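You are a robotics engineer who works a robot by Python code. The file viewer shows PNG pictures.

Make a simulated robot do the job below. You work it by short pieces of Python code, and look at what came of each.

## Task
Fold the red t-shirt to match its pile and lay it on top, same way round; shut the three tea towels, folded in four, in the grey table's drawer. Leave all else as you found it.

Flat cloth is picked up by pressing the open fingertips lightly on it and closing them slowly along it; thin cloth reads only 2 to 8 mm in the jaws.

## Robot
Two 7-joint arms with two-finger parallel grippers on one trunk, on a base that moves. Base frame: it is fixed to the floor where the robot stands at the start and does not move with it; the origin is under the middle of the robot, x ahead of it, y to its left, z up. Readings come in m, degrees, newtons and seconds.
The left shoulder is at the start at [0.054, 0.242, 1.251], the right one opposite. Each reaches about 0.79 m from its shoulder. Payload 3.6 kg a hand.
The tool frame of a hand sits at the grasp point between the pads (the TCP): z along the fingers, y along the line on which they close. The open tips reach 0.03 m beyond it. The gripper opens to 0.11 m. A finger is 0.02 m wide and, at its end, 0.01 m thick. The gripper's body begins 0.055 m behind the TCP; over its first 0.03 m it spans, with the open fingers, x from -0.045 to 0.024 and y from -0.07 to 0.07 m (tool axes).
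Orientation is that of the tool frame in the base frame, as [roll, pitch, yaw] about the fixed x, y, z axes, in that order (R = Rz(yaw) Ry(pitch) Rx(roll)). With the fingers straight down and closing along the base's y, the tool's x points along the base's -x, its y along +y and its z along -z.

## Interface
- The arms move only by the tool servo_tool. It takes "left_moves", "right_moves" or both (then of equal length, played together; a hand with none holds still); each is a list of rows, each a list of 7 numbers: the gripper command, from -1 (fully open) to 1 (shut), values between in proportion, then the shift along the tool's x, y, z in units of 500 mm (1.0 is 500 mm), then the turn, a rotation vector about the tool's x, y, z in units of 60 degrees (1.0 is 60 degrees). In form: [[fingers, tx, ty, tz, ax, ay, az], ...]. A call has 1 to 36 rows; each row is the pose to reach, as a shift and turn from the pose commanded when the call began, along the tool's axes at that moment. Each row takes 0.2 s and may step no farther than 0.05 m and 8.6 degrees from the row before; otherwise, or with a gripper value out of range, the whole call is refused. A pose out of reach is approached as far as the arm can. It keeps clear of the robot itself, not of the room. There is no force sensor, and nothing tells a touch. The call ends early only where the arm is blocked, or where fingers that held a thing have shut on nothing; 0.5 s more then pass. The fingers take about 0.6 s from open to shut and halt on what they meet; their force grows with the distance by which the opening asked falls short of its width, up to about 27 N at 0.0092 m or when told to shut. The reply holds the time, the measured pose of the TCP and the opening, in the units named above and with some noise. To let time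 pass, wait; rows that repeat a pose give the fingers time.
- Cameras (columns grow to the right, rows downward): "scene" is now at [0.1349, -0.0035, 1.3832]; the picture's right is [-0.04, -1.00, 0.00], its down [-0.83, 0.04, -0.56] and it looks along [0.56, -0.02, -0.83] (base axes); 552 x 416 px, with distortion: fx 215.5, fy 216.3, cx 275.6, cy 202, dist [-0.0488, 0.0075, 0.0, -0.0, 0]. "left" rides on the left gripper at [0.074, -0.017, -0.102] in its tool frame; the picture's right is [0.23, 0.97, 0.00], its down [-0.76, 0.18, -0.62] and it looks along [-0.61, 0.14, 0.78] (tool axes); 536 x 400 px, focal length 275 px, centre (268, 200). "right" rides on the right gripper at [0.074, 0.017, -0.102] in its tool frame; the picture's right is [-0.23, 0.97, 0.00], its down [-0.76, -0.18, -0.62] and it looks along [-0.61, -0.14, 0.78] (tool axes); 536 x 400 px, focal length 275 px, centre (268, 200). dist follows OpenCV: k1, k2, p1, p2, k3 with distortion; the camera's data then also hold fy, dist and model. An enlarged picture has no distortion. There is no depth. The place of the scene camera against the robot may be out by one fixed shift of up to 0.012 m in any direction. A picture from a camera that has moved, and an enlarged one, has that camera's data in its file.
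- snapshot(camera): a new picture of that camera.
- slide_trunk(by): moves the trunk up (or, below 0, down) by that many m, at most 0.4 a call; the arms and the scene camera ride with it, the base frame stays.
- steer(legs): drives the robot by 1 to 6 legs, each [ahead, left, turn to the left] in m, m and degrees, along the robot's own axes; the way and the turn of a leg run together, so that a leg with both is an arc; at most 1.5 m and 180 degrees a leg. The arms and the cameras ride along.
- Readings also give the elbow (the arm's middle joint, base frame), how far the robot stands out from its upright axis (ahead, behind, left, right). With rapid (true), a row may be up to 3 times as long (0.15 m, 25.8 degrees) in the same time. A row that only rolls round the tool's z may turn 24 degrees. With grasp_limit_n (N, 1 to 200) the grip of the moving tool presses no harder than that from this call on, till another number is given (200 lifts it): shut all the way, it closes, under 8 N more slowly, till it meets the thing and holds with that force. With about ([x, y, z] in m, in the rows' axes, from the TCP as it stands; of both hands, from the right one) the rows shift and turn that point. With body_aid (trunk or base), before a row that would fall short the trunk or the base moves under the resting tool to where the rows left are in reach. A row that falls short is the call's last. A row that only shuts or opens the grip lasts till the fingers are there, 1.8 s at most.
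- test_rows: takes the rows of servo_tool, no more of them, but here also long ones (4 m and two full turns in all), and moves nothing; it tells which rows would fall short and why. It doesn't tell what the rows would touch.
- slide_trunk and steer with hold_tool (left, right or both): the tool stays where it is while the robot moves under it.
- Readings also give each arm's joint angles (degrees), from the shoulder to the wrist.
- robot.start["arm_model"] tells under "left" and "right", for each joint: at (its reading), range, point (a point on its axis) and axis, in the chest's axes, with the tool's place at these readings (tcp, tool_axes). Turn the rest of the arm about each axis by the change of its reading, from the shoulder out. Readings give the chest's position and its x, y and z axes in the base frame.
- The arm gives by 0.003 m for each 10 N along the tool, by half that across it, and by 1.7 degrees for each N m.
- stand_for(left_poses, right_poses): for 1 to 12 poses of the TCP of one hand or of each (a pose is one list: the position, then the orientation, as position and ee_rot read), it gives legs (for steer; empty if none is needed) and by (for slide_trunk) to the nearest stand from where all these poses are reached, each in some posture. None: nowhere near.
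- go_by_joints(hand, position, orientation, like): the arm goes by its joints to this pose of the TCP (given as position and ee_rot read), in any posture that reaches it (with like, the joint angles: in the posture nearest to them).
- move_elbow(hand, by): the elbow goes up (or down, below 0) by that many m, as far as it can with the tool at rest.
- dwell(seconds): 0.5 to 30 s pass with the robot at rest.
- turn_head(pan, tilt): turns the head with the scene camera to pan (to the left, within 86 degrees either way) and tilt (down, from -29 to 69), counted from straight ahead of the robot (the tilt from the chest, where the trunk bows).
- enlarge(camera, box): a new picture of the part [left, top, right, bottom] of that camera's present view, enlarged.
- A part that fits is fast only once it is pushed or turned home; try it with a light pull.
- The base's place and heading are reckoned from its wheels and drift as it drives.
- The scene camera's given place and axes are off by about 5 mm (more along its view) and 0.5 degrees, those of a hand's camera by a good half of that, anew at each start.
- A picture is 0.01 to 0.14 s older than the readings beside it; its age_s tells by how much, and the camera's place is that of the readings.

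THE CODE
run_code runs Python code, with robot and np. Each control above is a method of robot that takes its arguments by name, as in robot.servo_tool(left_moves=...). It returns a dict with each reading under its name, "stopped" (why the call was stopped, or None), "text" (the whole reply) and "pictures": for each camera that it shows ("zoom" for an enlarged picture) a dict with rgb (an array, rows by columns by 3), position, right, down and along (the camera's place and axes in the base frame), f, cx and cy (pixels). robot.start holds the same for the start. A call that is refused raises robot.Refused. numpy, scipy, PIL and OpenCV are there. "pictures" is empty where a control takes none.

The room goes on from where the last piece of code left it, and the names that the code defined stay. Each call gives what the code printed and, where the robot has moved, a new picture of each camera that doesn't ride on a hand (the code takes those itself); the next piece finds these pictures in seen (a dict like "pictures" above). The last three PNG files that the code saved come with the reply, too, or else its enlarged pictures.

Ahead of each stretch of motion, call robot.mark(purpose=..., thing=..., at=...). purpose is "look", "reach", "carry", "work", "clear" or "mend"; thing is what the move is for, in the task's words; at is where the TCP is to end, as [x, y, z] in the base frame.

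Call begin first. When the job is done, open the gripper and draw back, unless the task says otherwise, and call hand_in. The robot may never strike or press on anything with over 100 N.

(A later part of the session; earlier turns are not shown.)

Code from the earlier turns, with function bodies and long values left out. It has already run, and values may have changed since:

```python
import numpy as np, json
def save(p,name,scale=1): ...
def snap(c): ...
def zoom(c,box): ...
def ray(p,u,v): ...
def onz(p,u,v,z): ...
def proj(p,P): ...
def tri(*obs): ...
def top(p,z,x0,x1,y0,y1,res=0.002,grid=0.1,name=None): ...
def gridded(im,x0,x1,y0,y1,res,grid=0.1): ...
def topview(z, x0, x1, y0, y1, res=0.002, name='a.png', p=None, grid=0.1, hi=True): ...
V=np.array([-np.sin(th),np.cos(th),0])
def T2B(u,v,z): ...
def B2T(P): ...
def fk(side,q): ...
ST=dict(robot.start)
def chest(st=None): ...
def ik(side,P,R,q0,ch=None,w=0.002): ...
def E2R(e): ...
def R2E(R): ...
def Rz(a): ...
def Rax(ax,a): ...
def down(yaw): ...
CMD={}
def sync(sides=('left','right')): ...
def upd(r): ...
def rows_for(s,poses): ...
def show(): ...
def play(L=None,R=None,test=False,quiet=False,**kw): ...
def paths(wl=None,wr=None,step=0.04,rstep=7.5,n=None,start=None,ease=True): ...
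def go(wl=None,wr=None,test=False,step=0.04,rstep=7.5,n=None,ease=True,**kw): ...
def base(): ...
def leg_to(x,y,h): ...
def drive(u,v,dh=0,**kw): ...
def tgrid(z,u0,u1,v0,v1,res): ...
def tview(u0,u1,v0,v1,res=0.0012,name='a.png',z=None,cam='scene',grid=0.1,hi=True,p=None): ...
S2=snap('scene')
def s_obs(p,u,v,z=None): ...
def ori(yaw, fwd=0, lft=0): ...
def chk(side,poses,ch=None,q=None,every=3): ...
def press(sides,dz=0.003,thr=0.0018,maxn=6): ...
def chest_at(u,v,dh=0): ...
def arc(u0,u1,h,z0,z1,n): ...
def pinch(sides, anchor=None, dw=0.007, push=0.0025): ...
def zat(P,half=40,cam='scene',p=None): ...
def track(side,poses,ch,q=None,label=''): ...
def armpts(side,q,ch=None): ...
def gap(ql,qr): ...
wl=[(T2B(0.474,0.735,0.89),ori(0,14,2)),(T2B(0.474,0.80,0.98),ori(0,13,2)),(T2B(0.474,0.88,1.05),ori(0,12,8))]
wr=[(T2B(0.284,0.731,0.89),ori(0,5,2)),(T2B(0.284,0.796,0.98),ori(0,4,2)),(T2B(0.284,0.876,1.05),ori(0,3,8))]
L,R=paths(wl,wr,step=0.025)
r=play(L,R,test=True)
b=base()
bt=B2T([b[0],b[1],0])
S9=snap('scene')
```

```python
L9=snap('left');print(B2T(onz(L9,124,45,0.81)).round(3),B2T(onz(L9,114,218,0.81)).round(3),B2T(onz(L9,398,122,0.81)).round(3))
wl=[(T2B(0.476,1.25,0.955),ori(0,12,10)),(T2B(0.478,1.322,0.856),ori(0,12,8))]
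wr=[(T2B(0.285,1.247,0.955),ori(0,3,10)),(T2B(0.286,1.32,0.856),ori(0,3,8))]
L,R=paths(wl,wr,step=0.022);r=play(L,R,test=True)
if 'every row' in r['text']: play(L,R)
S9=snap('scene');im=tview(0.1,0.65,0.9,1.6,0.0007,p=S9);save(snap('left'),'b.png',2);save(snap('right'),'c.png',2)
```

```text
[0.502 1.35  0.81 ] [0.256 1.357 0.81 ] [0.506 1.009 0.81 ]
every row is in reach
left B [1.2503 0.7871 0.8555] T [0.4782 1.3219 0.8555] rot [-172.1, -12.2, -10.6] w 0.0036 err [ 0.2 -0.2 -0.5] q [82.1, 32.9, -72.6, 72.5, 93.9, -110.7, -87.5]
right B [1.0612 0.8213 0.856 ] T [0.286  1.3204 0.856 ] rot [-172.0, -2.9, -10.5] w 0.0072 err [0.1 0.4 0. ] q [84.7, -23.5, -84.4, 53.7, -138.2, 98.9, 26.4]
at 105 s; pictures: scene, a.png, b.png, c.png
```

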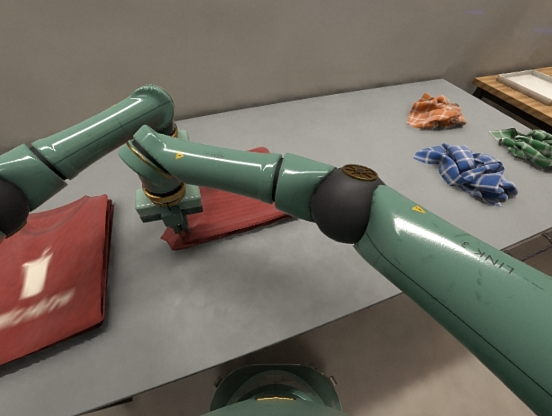

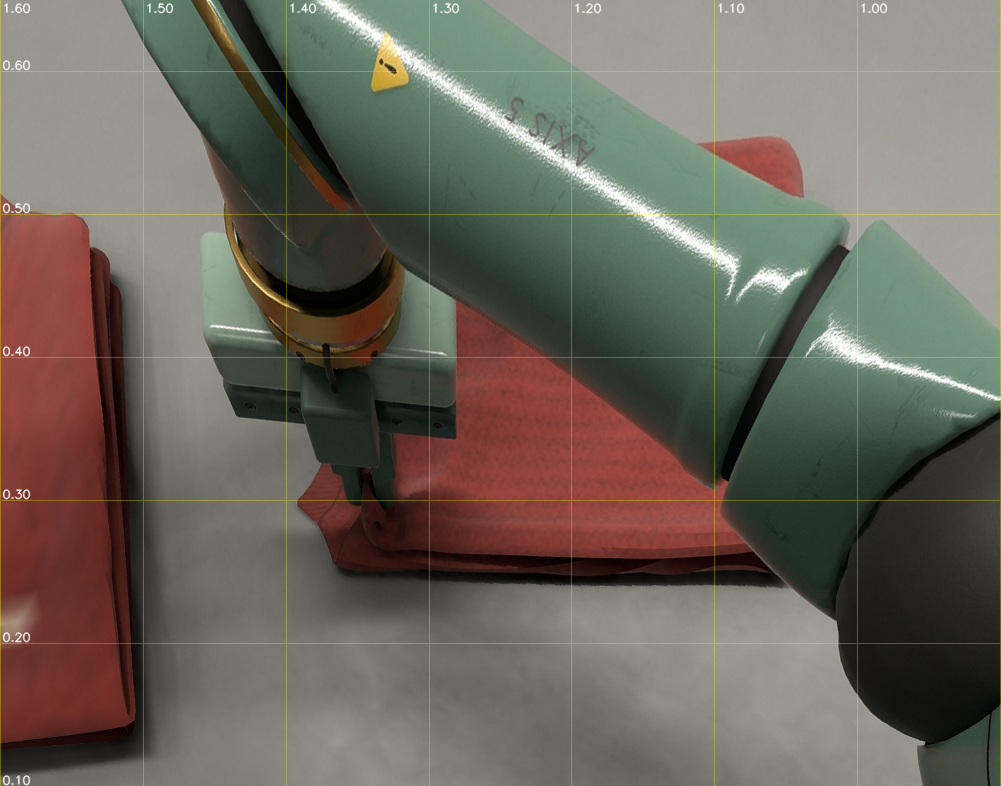

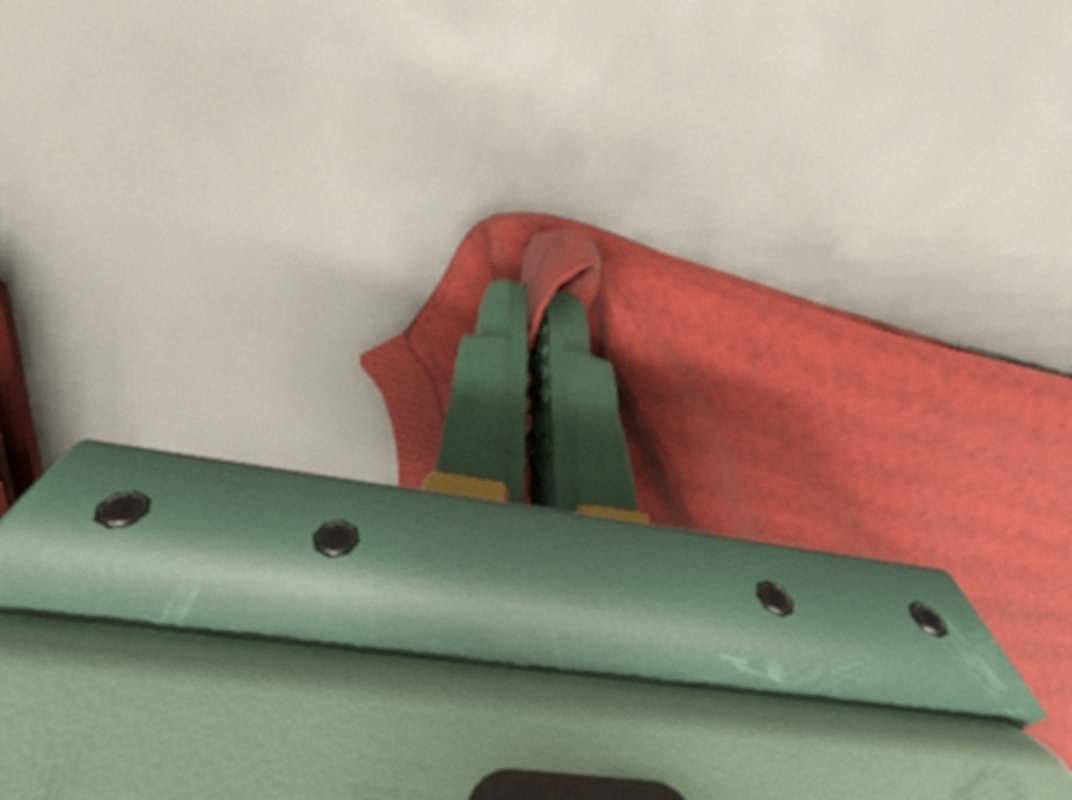

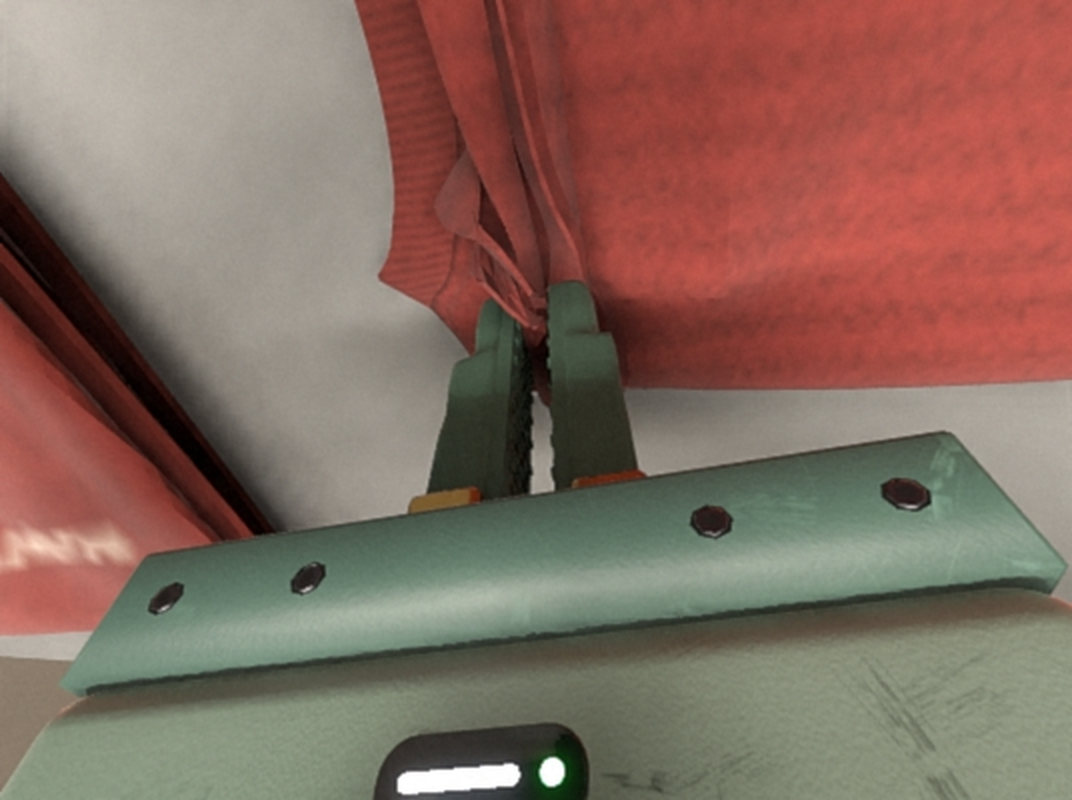

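```python
robot.mark(purpose='clear',thing='red t-shirt',at=list(T2B(0.47,1.25,0.97)))
seq=[(0.002,0.0,0.018,9),(0.007,0.0,0.028,11),(0.014,0.0,0.03,14),(0.021,0.002,0.03,17),(0.025,0.015,0.03,19),(0.022,0.04,0.035,19)]
L=[(T2B(0.478,1.322+dv,0.856+dz),ori(0,12,l),w) for dv,dz,w,l in seq]
R=[(T2B(0.286,1.32+dv,0.856+dz),ori(0,3,l),w) for dv,dz,w,l in seq]
L2_,R2_=paths([(T2B(0.478,1.28,0.94),ori(0,12,10),0.045),(T2B(0.47,1.16,0.95),ori(0,14,0),0.05)],[(T2B(0.286,1.26,0.94),ori(0,3,10),0.045),(T2B(0.28,1.13,0.95),ori(0,4,0),0.05)],start={'left':L[-1],'right':R[-1]})
r=play(L+L2_,R+R2_,test=True)
if 'every row' in r['text']: play(L+L2_,R+R2_)
S9=snap('scene');im=tview(0.1,0.65,0.9,1.6,0.0007,p=S9);save(snap('left'),'b.png',2);save(snap('right'),'c.png',2)
```

```text
every row is in reach
left B [1.2124 0.6305 0.9505] T [0.47   1.161  0.9505] rot [-179.8, -14.2, -10.6] w 0.0486 err [0.2 0.9 0.5] q [93.0, 10.7, -69.6, 55.5, 97.5, -114.4, -82.9]
right B [1.0198 0.6354 0.9498] T [0.2799 1.13   0.9498] rot [-179.9, -4.1, -10.5] w 0.0486 err [-0.1  0.  -0.2] q [99.3, 6.8, -85.0, 84.8, -133.2, 112.8, 21.3]
at 109 s; pictures: scene, a.png, b.png, c.png
```

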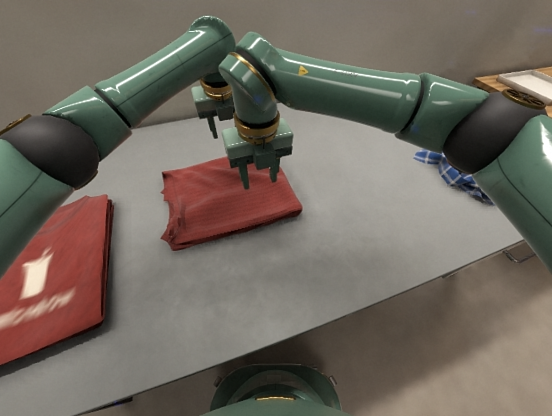

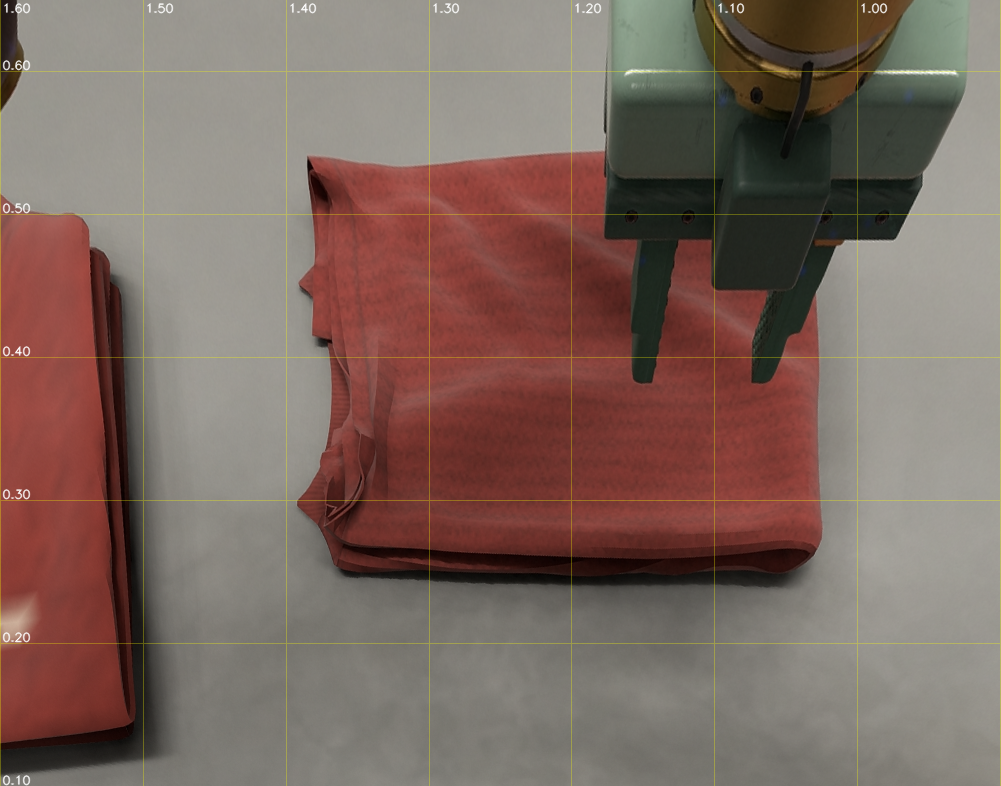

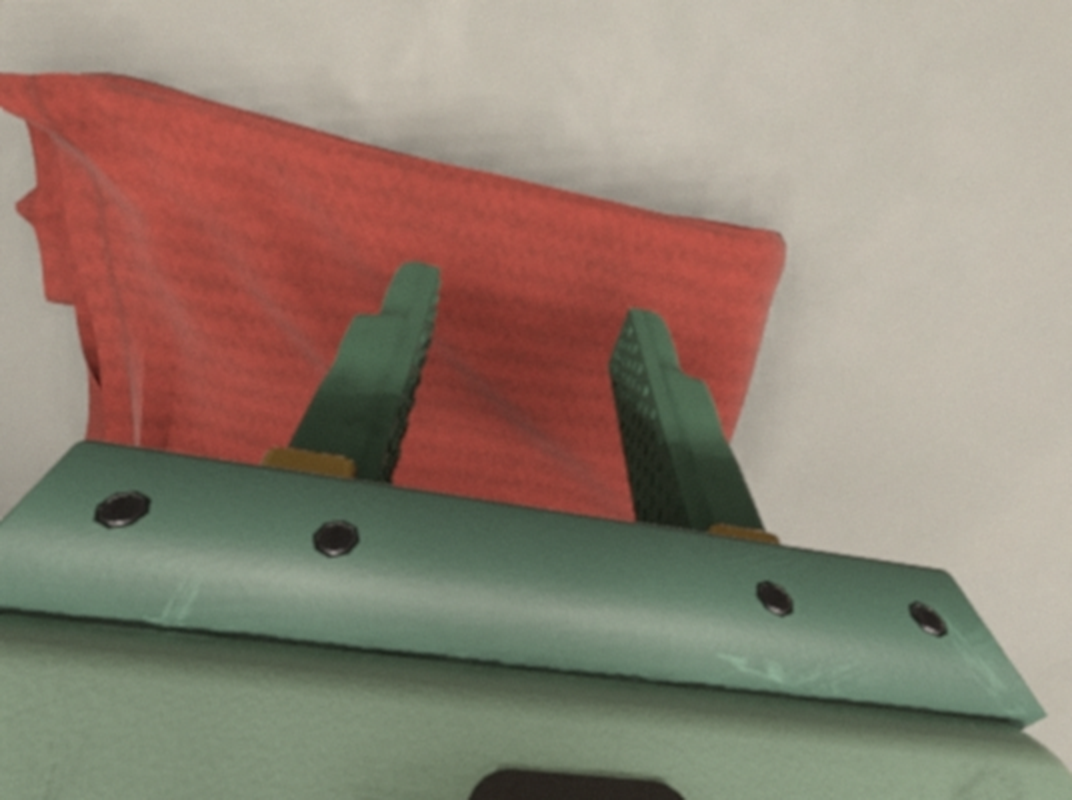

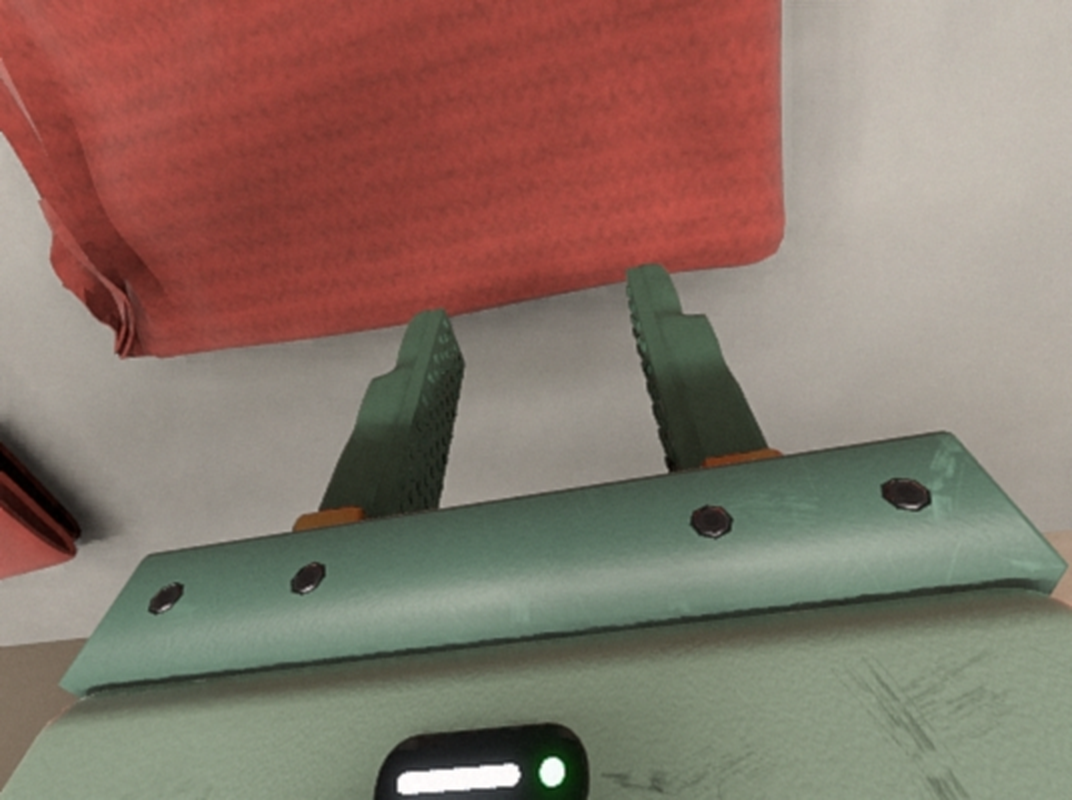

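```python
robot.mark(purpose='reach',thing='red t-shirt',at=list(T2B(0.475,1.05,0.835)))
drive(-0.21,1.14,-19);show()
go([(T2B(0.472,1.05,0.89),ori(0,12,8),0.05)],[(T2B(0.287,1.05,0.89),ori(0,4,8),0.05)],step=0.025)
S9=snap('scene');im=tview(0.1,0.65,0.9,1.6,0.0007,p=S9);L9=snap('left');R9=snap('right');save(L9,'b.png',2);save(R9,'c.png',2)
```

```text
leg [ 0.043 -0.124 -0.1  ] stopped None base T [-0.208  1.133  0.   ] dh -19.4
left B [1.1869 0.4984 0.9497] T [0.4695 1.0264 0.9497] rot [-180.0, -14.1, -10.6] w 0.0486 err [0. 0. 0.] q [92.9, 10.9, -69.6, 55.7, 97.4, -114.2, -82.9]
right B [0.9946 0.5037 0.9498] T [0.2796 0.9959 0.9498] rot [180.0, -4.1, -10.6] w 0.0486 err [0. 0. 0.] q [99.2, 6.8, -84.9, 84.8, -133.2, 112.8, 21.3]
left B [1.1927 0.5208 0.8907] T [0.471  1.0495 0.8907] rot [-171.8, -12.2, -10.7] w 0.0486 err [-1.  -0.3  0.7] q [89.0, 8.8, -72.8, 49.4, 93.8, -114.4, -84.7]
right B [1.0111 0.5549 0.8903] T [0.2863 1.0493 0.8903] rot [-172.0, -4.0, -10.7] w 0.0486 err [-0.9 -0.6  0.3] q [89.2, 1.2, -83.1, 79.0, -134.6, 102.7, 25.0]
at 112 s; pictures: scene, a.png, b.png, c.png
```

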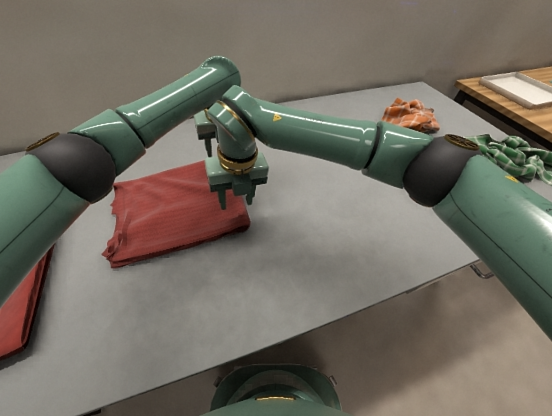

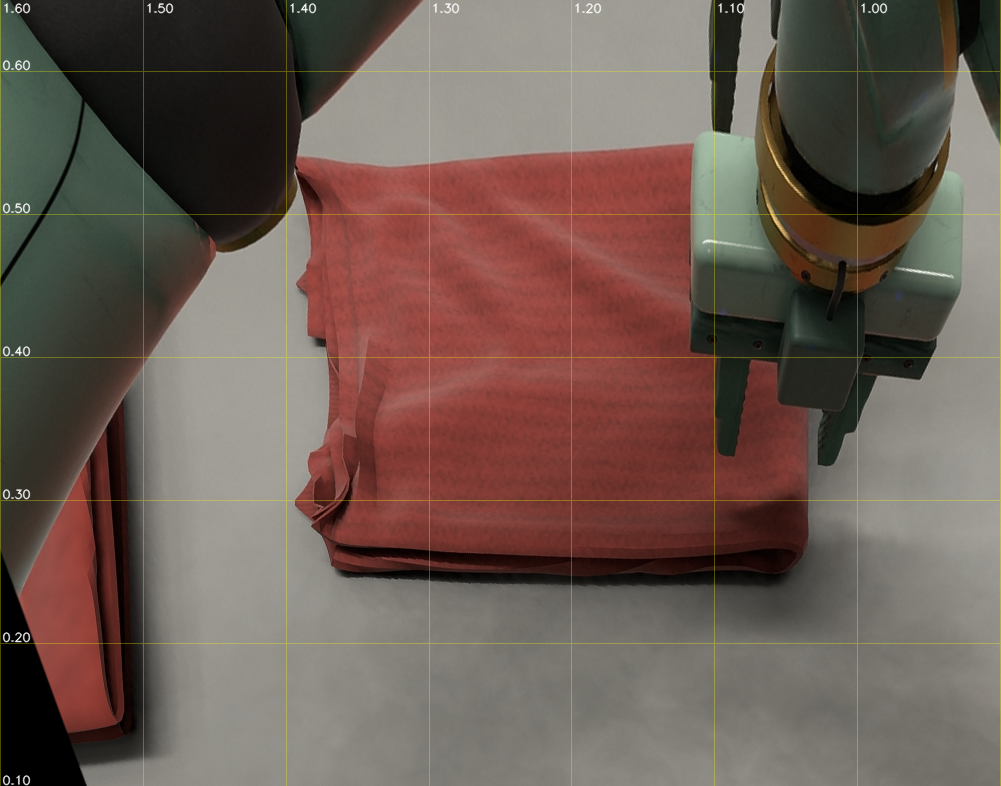

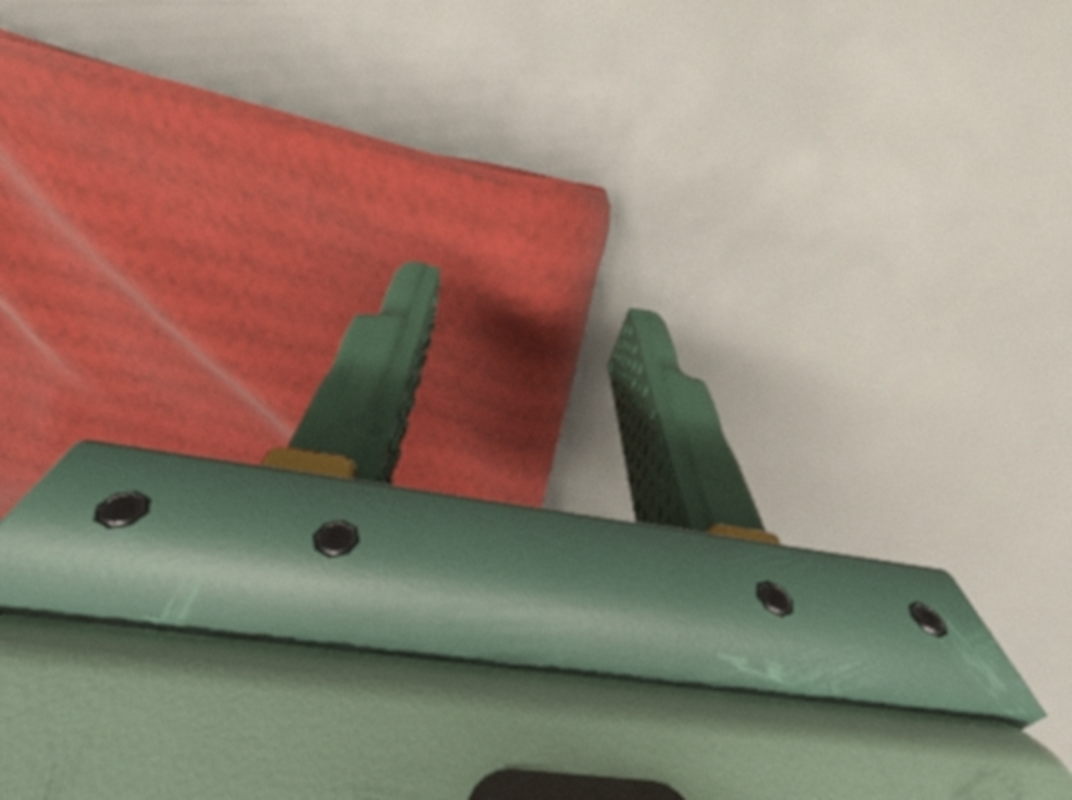

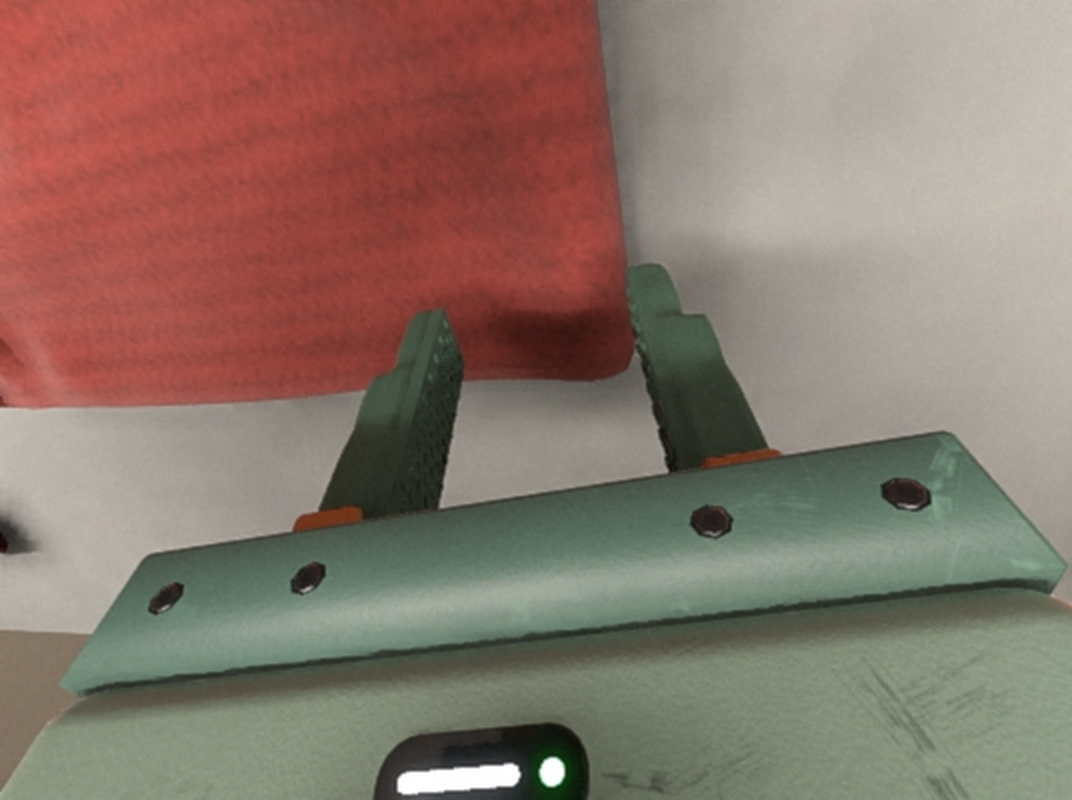

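```python
for n,p,uv in(('L corner',L9,(609,200)),('L edge',L9,(570,380)),('R corner',R9,(632,365)),('R edge',R9,(618,200))): print(n,B2T(onz(p,uv[0]/2,uv[1]/2,0.815)).round(3))
eL=B2T(onz(L9,590/2,290/2,0.815))[1];eR=B2T(onz(R9,625/2,260/2,0.815))[1]
# tips lead the TCP by 0.004 in v
vL=eL-0.009+0.025-0.004;vR=eR-0.009+0.025-0.004;print(vL,vR)
go([(T2B(0.474,vL,0.865),ori(0,12,8),0.05),(T2B(0.474,vL,0.832),)],[(T2B(0.284,vR,0.865),ori(0,4,8),0.05),(T2B(0.284,vR,0.833),)],step=0.012)
save(snap('left'),'a.png',1);save(snap('right'),'b.png',1)
```

```text
L corner [0.507 1.041 0.815]
L edge [0.442 1.036 0.815]
R corner [0.239 1.033 0.815]
R edge [0.301 1.03  0.815]
1.0507698128038356 1.0421171572839996
left B [1.1948 0.5203 0.8346] T [0.4732 1.0494 0.8346] rot [-171.7, -12.3, -10.8] w 0.0488 err [-1.1 -1.2  2.6] q [84.5, 6.3, -73.8, 43.1, 86.4, -104.9, -91.2]
right B [1.0065 0.5477 0.8345] T [0.2831 1.0414 0.8345] rot [-171.9, -4.1, -10.7] w 0.0486 err [-1.  -0.6  1.5] q [83.3, 2.4, -85.4, 77.8, -136.8, 96.8, 25.7]
at 114 s; pictures: scene, a.png, b.png
```

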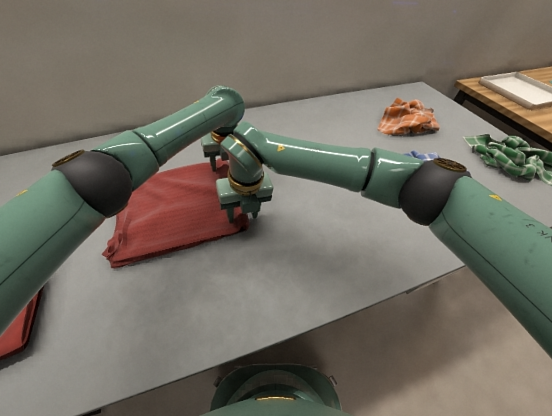

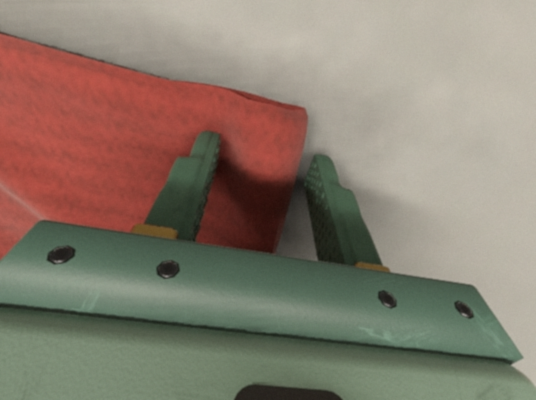

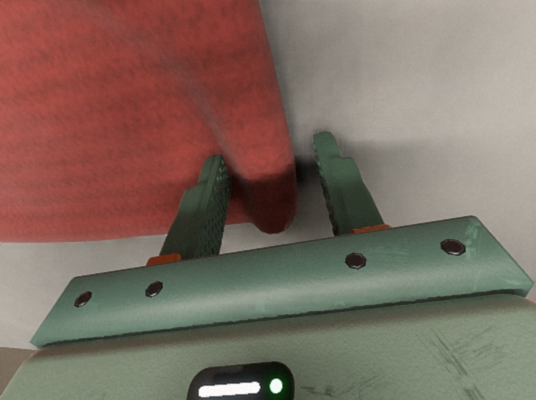

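```python
pinch(['left','right'],{'left':V,'right':V},dw=0.007,push=0.003)
save(snap('left'),'a.png',1);save(snap('right'),'b.png',1)
print(ST['left_width'],ST['right_width'])
```

```text
left B [1.1979 0.541  0.8364] T [0.4724 1.0703 0.8364] rot [-172.1, -12.2, -10.9] w 0.0087 err [-2.2 -3.1  4.4] q [83.4, 11.6, -73.3, 50.6, 87.6, -106.8, -89.1]
right B [1.0096 0.5707 0.8372] T [0.2819 1.0645 0.8372] rot [-172.0, -4.1, -10.5] w 0.0082 err [-2.2 -0.2  4.2] q [83.6, -1.2, -85.8, 75.6, -137.0, 97.1, 26.9]
0.0087 0.0082
at 116 s; pictures: scene, a.png, b.png
```

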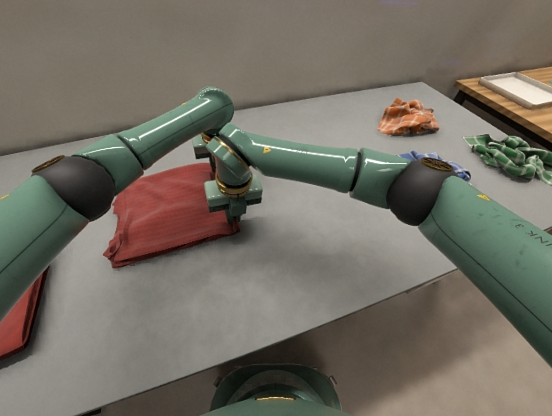

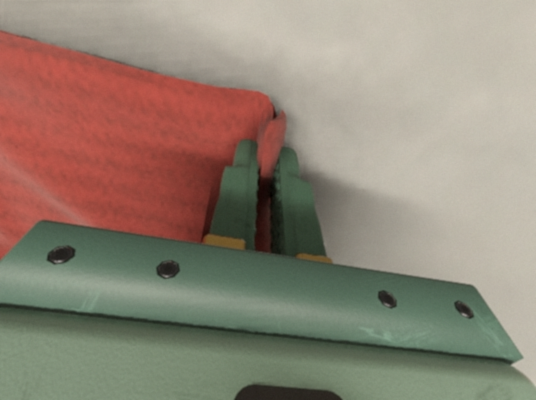

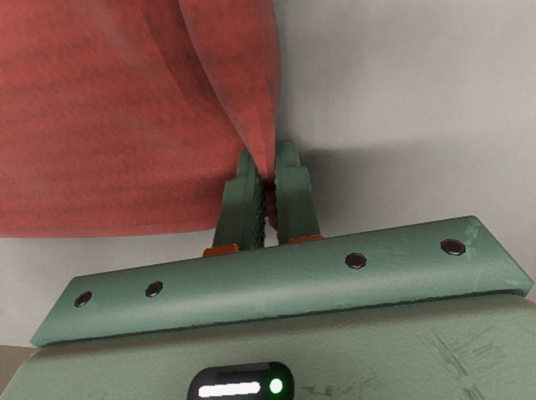

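```python
def tip(s,d=0.025): return CMD[s][0]+d*CMD[s][1][:,2]
tl,tr=B2T(tip('left')),B2T(tip('right'));print(tl,tr)
half=np.linalg.norm((tl-tr)[:2])/2;c0=(tl+tr)/2;phi0=np.degrees(np.arctan2((tl-tr)[1],(tl-tr)[0]));print(half,c0,phi0)
def pair(uc,vc,z,phi,lean,fl=0,fr=0,w=None,h=None):
    h=h or half
    d=np.array([np.cos(np.radians(phi)),np.sin(np.radians(phi))]);out=[]
    for sg,f in((1,fl),(-1,fr)):
        R=Rz(phi)@ori(0,f,-lean);P=T2B(uc+sg*h*d[0],vc+sg*h*d[1],z)-0.025*R[:,2];out.append((P,R,w))
    return out
wp=[pair(0.378,1.09,0.88,phi0,-5,12,4),pair(0.37,1.12,0.98,8,0,10,4),pair(0.36,1.11,1.08,25,12,8,4),pair(0.35,1.03,1.17,50,30,4,2),pair(0.335,0.955,1.23,71,48,0,0)]
L,R=paths([w[0] for w in wp],[w[1] for w in wp],step=0.025,rstep=5)
ql=chk('left',L,every=4);qr=chk('right',R,every=4);print(gap(ql,qr));r=play(L,R,test=True)
```

```text
[0.47914721 1.07724914 0.80778429] [0.28572694 1.06859648 0.8083036 ]
0.0968068545188019 [0.38243707 1.07292281 0.80804395] 2.561418909539134
left 0 [0.47 1.08 0.84] [  84.   12.  -73.   51.   88. -107.  -89.] 0.0 0.0
left 4 [0.47 1.1  0.93] [  90.   21.  -71.   65.  102. -119.  -77.] 0.0 0.0
left 8 [0.46 1.14 1.01] [  98.   29.  -70.   73.  118. -128.  -67.] 0.0 0.0
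left 12 [0.44 1.15 1.1 ] [ 108.   36.  -70.   79.  129. -128.  -50.] 0.0 0.0
left 16 [0.42 1.13 1.16] [ 114.   38.  -70.   87.  126. -122.  -31.] 0.0 0.0
left 20 [0.39 1.1  1.21] [ 120.   35.  -71.   95.  120. -117.   -8.] 0.0 0.0
left 24 [0.35 1.06 1.24] [ 128.   29.  -77.  101.  113. -117.   17.] 0.0 0.0
left 25 [0.35 1.05 1.25] [ 129.   29.  -77.  101.  112. -118.   19.] 0.0 0.0
right 0 [0.28 1.07 0.84] [  84.   -2.  -86.   75. -137.   98.   27.] 0.0 0.0
right 4 [0.28 1.09 0.93] [  95.   -6.  -85.   75. -133.  107.   24.] 0.0 0.0
right 8 [0.27 1.11 1.01] [ 108.  -11.  -84.   71. -128.  117.   15.] 0.0 0.0
right 12 [0.27 1.07 1.1 ] [ 124.  -10.  -87.   70. -124.  125.   -7.] 0.0 0.0
right 16 [0.27 1.01 1.16] [ 134.   -1.  -91.   78. -124.  123.  -25.] 0.0 0.0
right 20 [0.28 0.94 1.21] [ 139.   12.  -93.   89. -128.  116.  -39.] 0.0 0.0
right 24 [0.29 0.88 1.24] [ 140.   25.  -91.   98. -132.  105.  -48.] 0.0 0.0
right 25 [0.29 0.87 1.25] [ 139.   26.  -91.   99. -132.  104.  -49.] 0.0 0.0
(np.float64(0.194), np.int64(35), np.int64(35))
every row is in reach
at 116 s; pictures: scene
```

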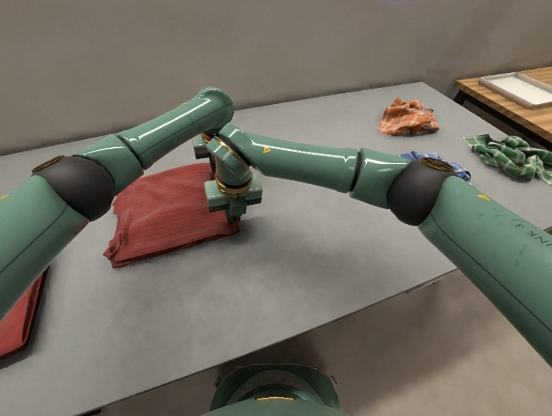

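```python
robot.mark(purpose='carry',thing='red t-shirt',at=list(T2B(0.15,1.77,0.89)))
play(L,R)
save(snap('scene'),'a.png',2);save(snap('left'),'b.png',1);save(snap('right'),'c.png',1)
```

```text
left B [1.0725 0.5453 1.247 ] T [0.3484 1.0513 1.247 ] rot [132.1, -0.2, 60.2] w 0.0078 err [-0.8 -1.2  0.3] q [129.9, 28.5, -78.4, 101.0, 112.7, -117.1, 19.2]
right B [0.9764 0.3764 1.2466] T [0.2853 0.8675 1.2466] rot [132.0, 0.1, 60.3] w 0.0074 err [-1.  -1.9 -0.1] q [139.2, 26.6, -90.4, 99.5, -132.8, 104.6, -50.0]
at 122 s; pictures: scene, a.png, b.png, c.png
```

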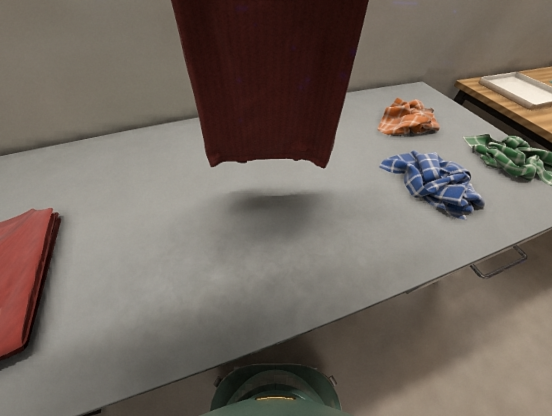

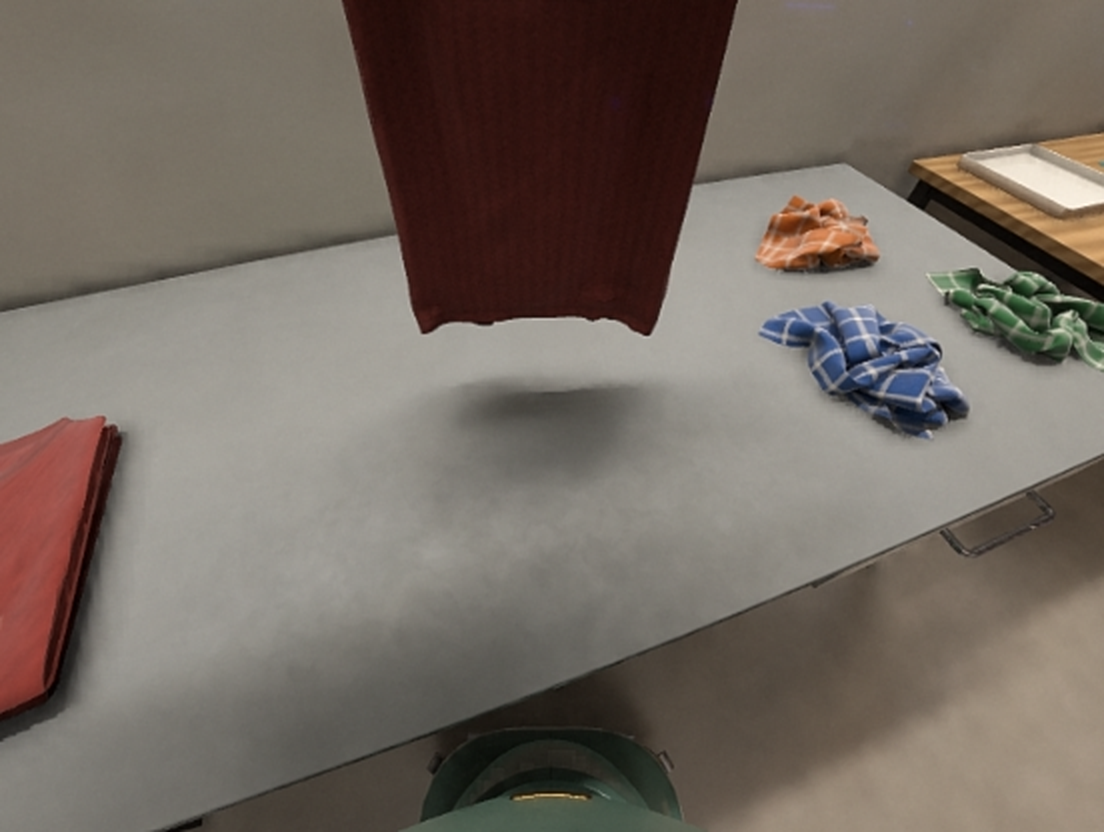

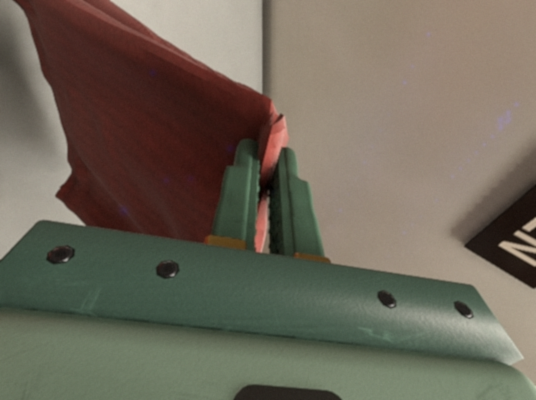

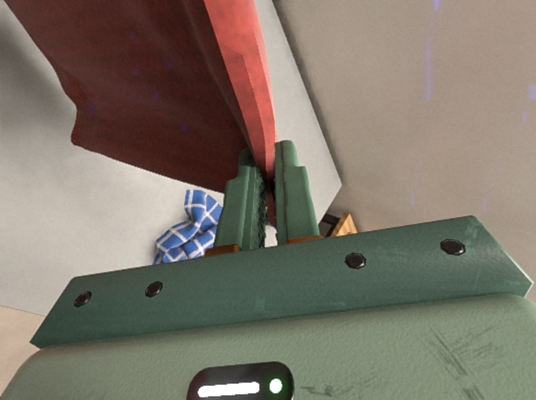

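```python
print('wall',B2T(onz(S2,0,385,0)).round(2),B2T(onz(S2,53,293,0)).round(2),ST['stands out'])
drive(-0.29,1.595,5.5);show()
S10=snap('scene');im=tview(-0.05,0.65,1.3,2.05,0.0007,p=S10,z=0.835,grid=0.05);L10=snap('left');R10=snap('right');save(L10,'b.png',1);save(R10,'c.png',1)
```

```text
wall [-0.3   2.48  0.  ] [0.16 2.49 0.  ] [0.59, 0.31, 0.43, 0.41]
leg [-0.139  0.452 25.   ] stopped None base T [-0.297  1.601  0.   ] dh 6.3
left B [1.1018 1.2695 1.2468] T [0.2427 1.7683 1.2468] rot [132.1, -0.2, 85.5] w 0.0078 err [0. 0. 0.] q [129.8, 28.5, -78.4, 101.0, 112.6, -117.0, 19.0]
right B [1.0872 1.0764 1.2465] T [0.2642 1.5759 1.2465] rot [132.0, 0.1, 85.7] w 0.0074 err [0. 0. 0.] q [139.2, 26.6, -90.5, 99.6, -132.9, 104.6, -49.8]
at 127 s; pictures: scene, a.png, b.png, c.png
```

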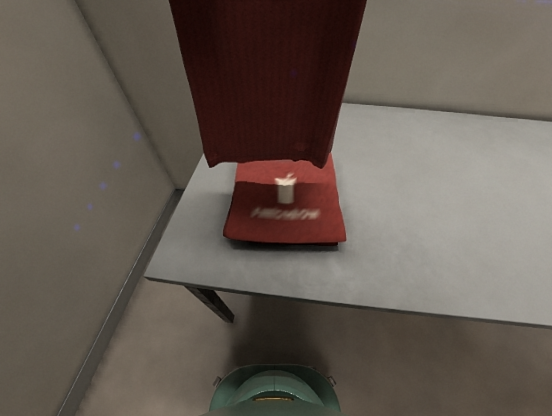

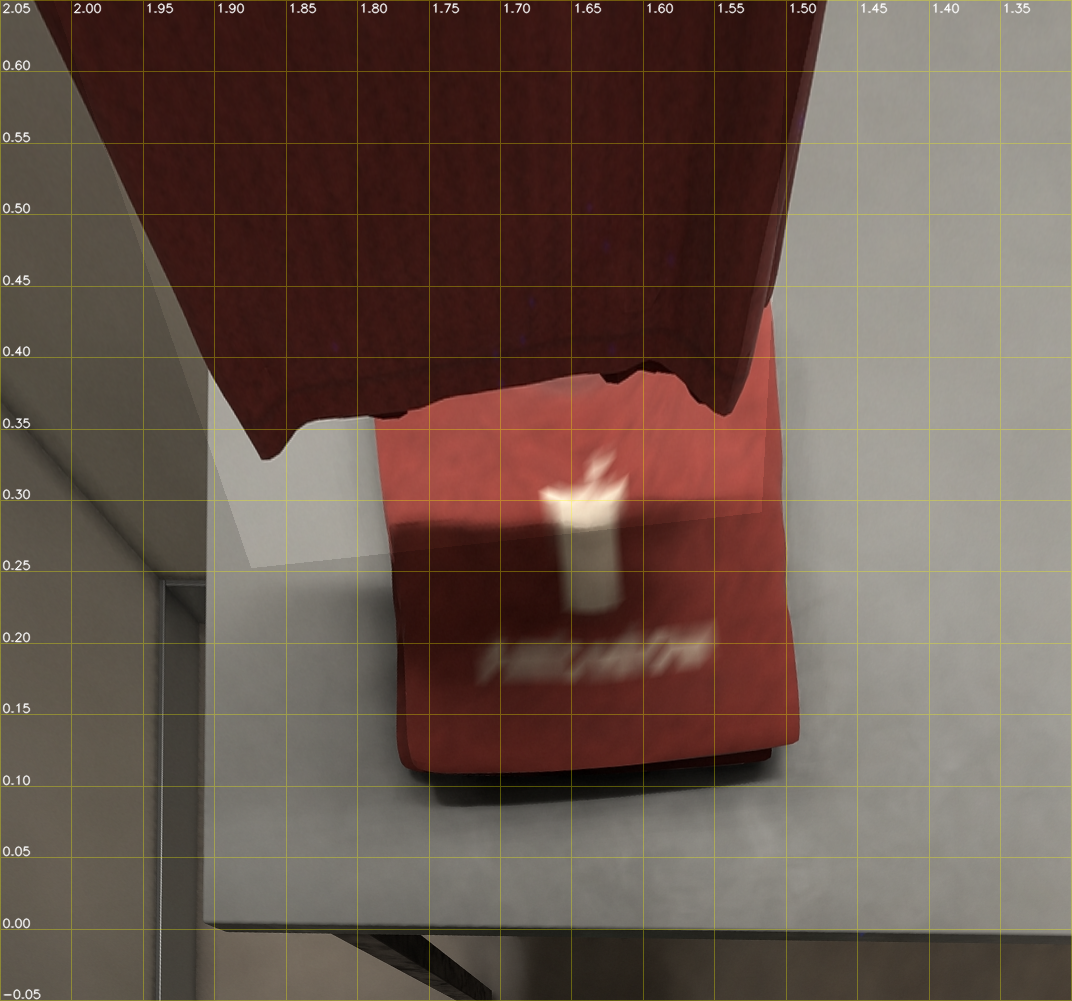

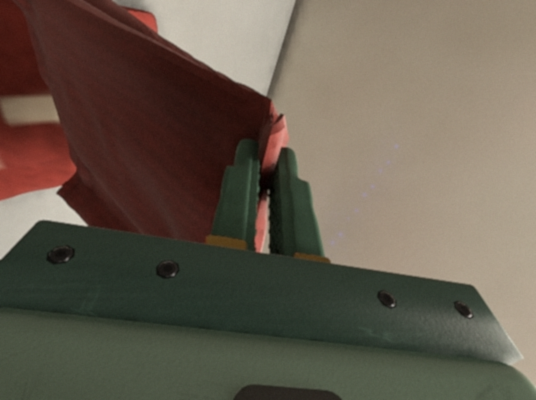

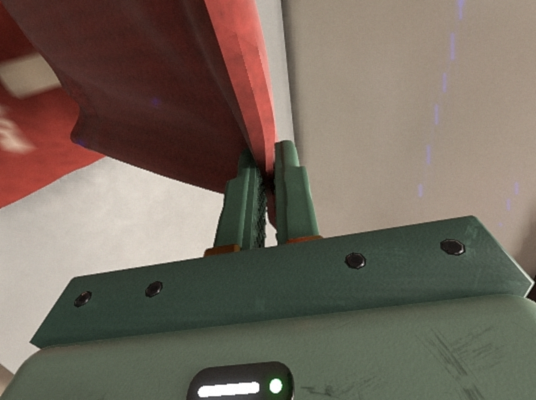

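```python
def vc(u,off=-0.016): return 1.631+(u-0.12)*np.tan(np.radians(4))+off
wp=[pair(u,vc(u),z,94,l) for u,z,l in((0.42,1.225,60),(0.485,1.195,64),(0.465,1.15,60),(0.425,1.11,56))]
wp2=[pair(u,vc(u),z,94,l) for u,z,l in((0.33,1.02,50),(0.23,0.92,44),(0.14,0.86,40))]
L,R=paths([w[0] for w in wp+wp2],[w[1] for w in wp+wp2],step=0.025,rstep=5)
ql=chk('left',L,every=5);qr=chk('right',R,every=5);print(gap(ql,qr));r=play(L,R,test=True)
if 'every row' in r['text']:
    go([w[0] for w in wp],[w[1] for w in wp],step=0.018)
S10=snap('scene');im=tview(-0.05,0.65,1.3,2.05,0.0007,p=S10,z=0.835,grid=0.05,hi=False);save(snap('left'),'b.png',1);save(snap('right'),'c.png',1)
```

```text
left 0 [0.25 1.76 1.25] [ 129.   27.  -78.   99.  110. -116.   18.] 0.0 0.0
left 5 [0.36 1.73 1.24] [120.  15. -77.  78.  84. -99.  -0.] 0.0 0.0
left 10 [0.45 1.74 1.19] [113.   8. -80.  58.  67. -76. -14.] 0.0 0.0
left 15 [0.37 1.73 1.1 ] [108.  19. -84.  86.  73. -91.   6.] 0.0 0.0
left 20 [0.29 1.72 1.02] [ 103.   24.  -90.  108.   75. -101.   25.] 0.0 0.0
left 25 [0.2  1.72 0.93] [  97.   26.  -97.  123.   73. -109.   42.] 0.0 0.0
left 30 [0.12 1.71 0.88] [  91.   24. -105.  133.   73. -120.   60.] 0.0 0.0
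right 0 [0.27 1.57 1.25] [ 139.   27.  -91.   99. -134.  104.  -50.] 0.0 0.0
right 5 [0.38 1.54 1.24] [ 131.   28.  -93.   87. -142.   89.  -52.] 0.0 0.0
right 10 [0.47 1.54 1.19] [ 120.   22.  -93.   70. -147.   73.  -50.] 0.0 0.0
right 15 [0.39 1.54 1.1 ] [ 118.   31.  -97.   96. -152.   83.  -39.] 0.0 0.0
right 20 [0.3  1.53 1.02] [ 114.   37. -102.  116. -160.   92.  -27.] 0.0 0.0
right 25 [0.21 1.52 0.93] [ 122.   31. -124.  131. -163.   88.   -0.] 0.0 0.0
right 30 [0.13 1.52 0.88] [ 133.    6. -146.  141. -163.   78.   40.] 0.002 1.0
(np.float64(0.19), np.int64(23), np.int64(23))
every row is in reach
left B [1.247  1.2048 1.1236] T [0.3974 1.7317 1.1236] rot [123.7, 0.0, 83.2] w 0.0078 err [-0.1  0.3 -0.4] q [107.2, 15.7, -79.8, 79.1, 70.0, -89.1, -0.7]
right B [1.2241 1.0119 1.1235] T [0.4107 1.5379 1.1235] rot [123.8, -0.1, 83.2] w 0.0074 err [-0.4 -0.3 -0.5] q [118.6, 29.1, -96.4, 88.8, -150.1, 80.5, -41.7]
at 132 s; pictures: scene, a.png, b.png, c.png
```

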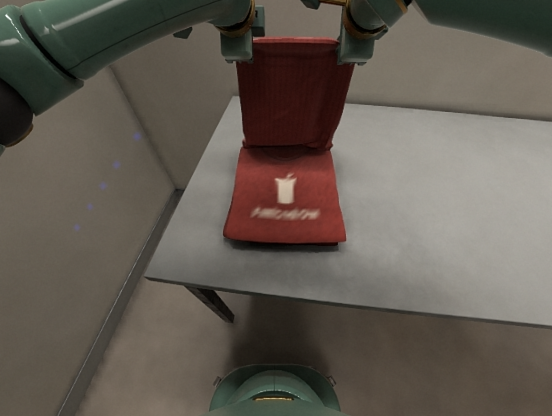

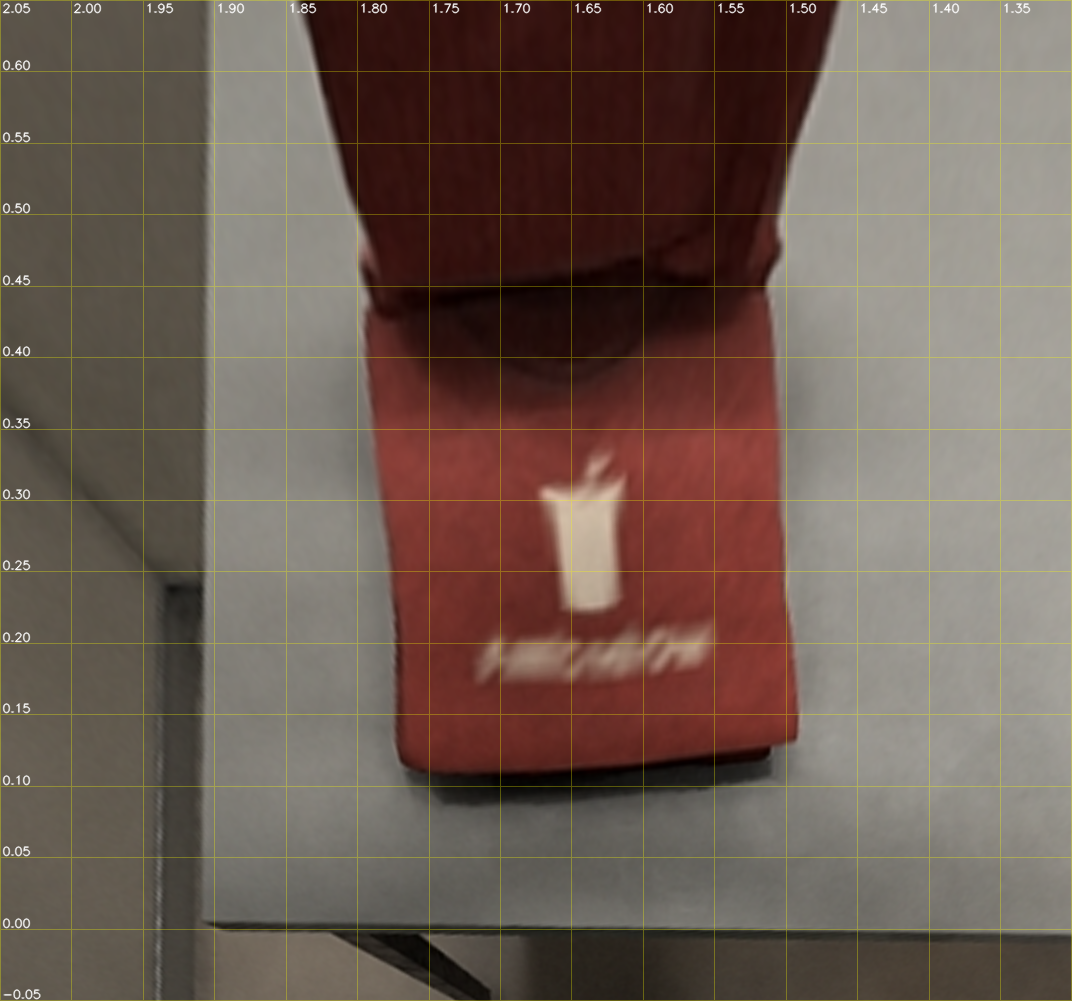

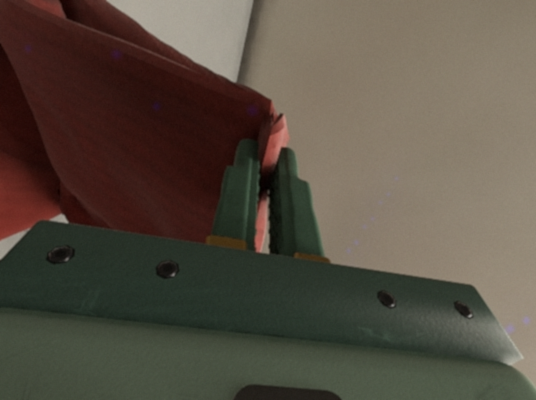

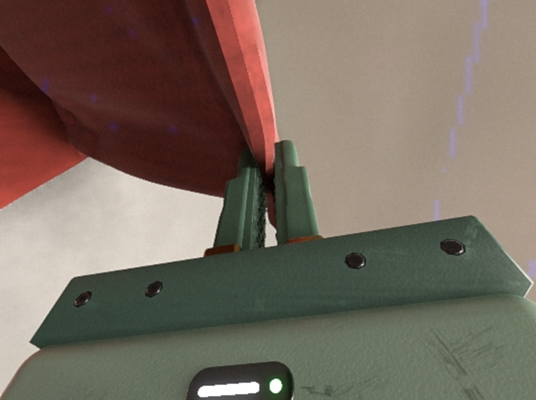

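```python
save(zoom('scene',[220,95,355,195]),'a.png',2);save(zoom('right',[0,40,240,220]),'b.png',2);save(zoom('left',[0,40,240,220]),'c.png',2)
```

```text
at 132 s; pictures: a.png, b.png, c.png
```

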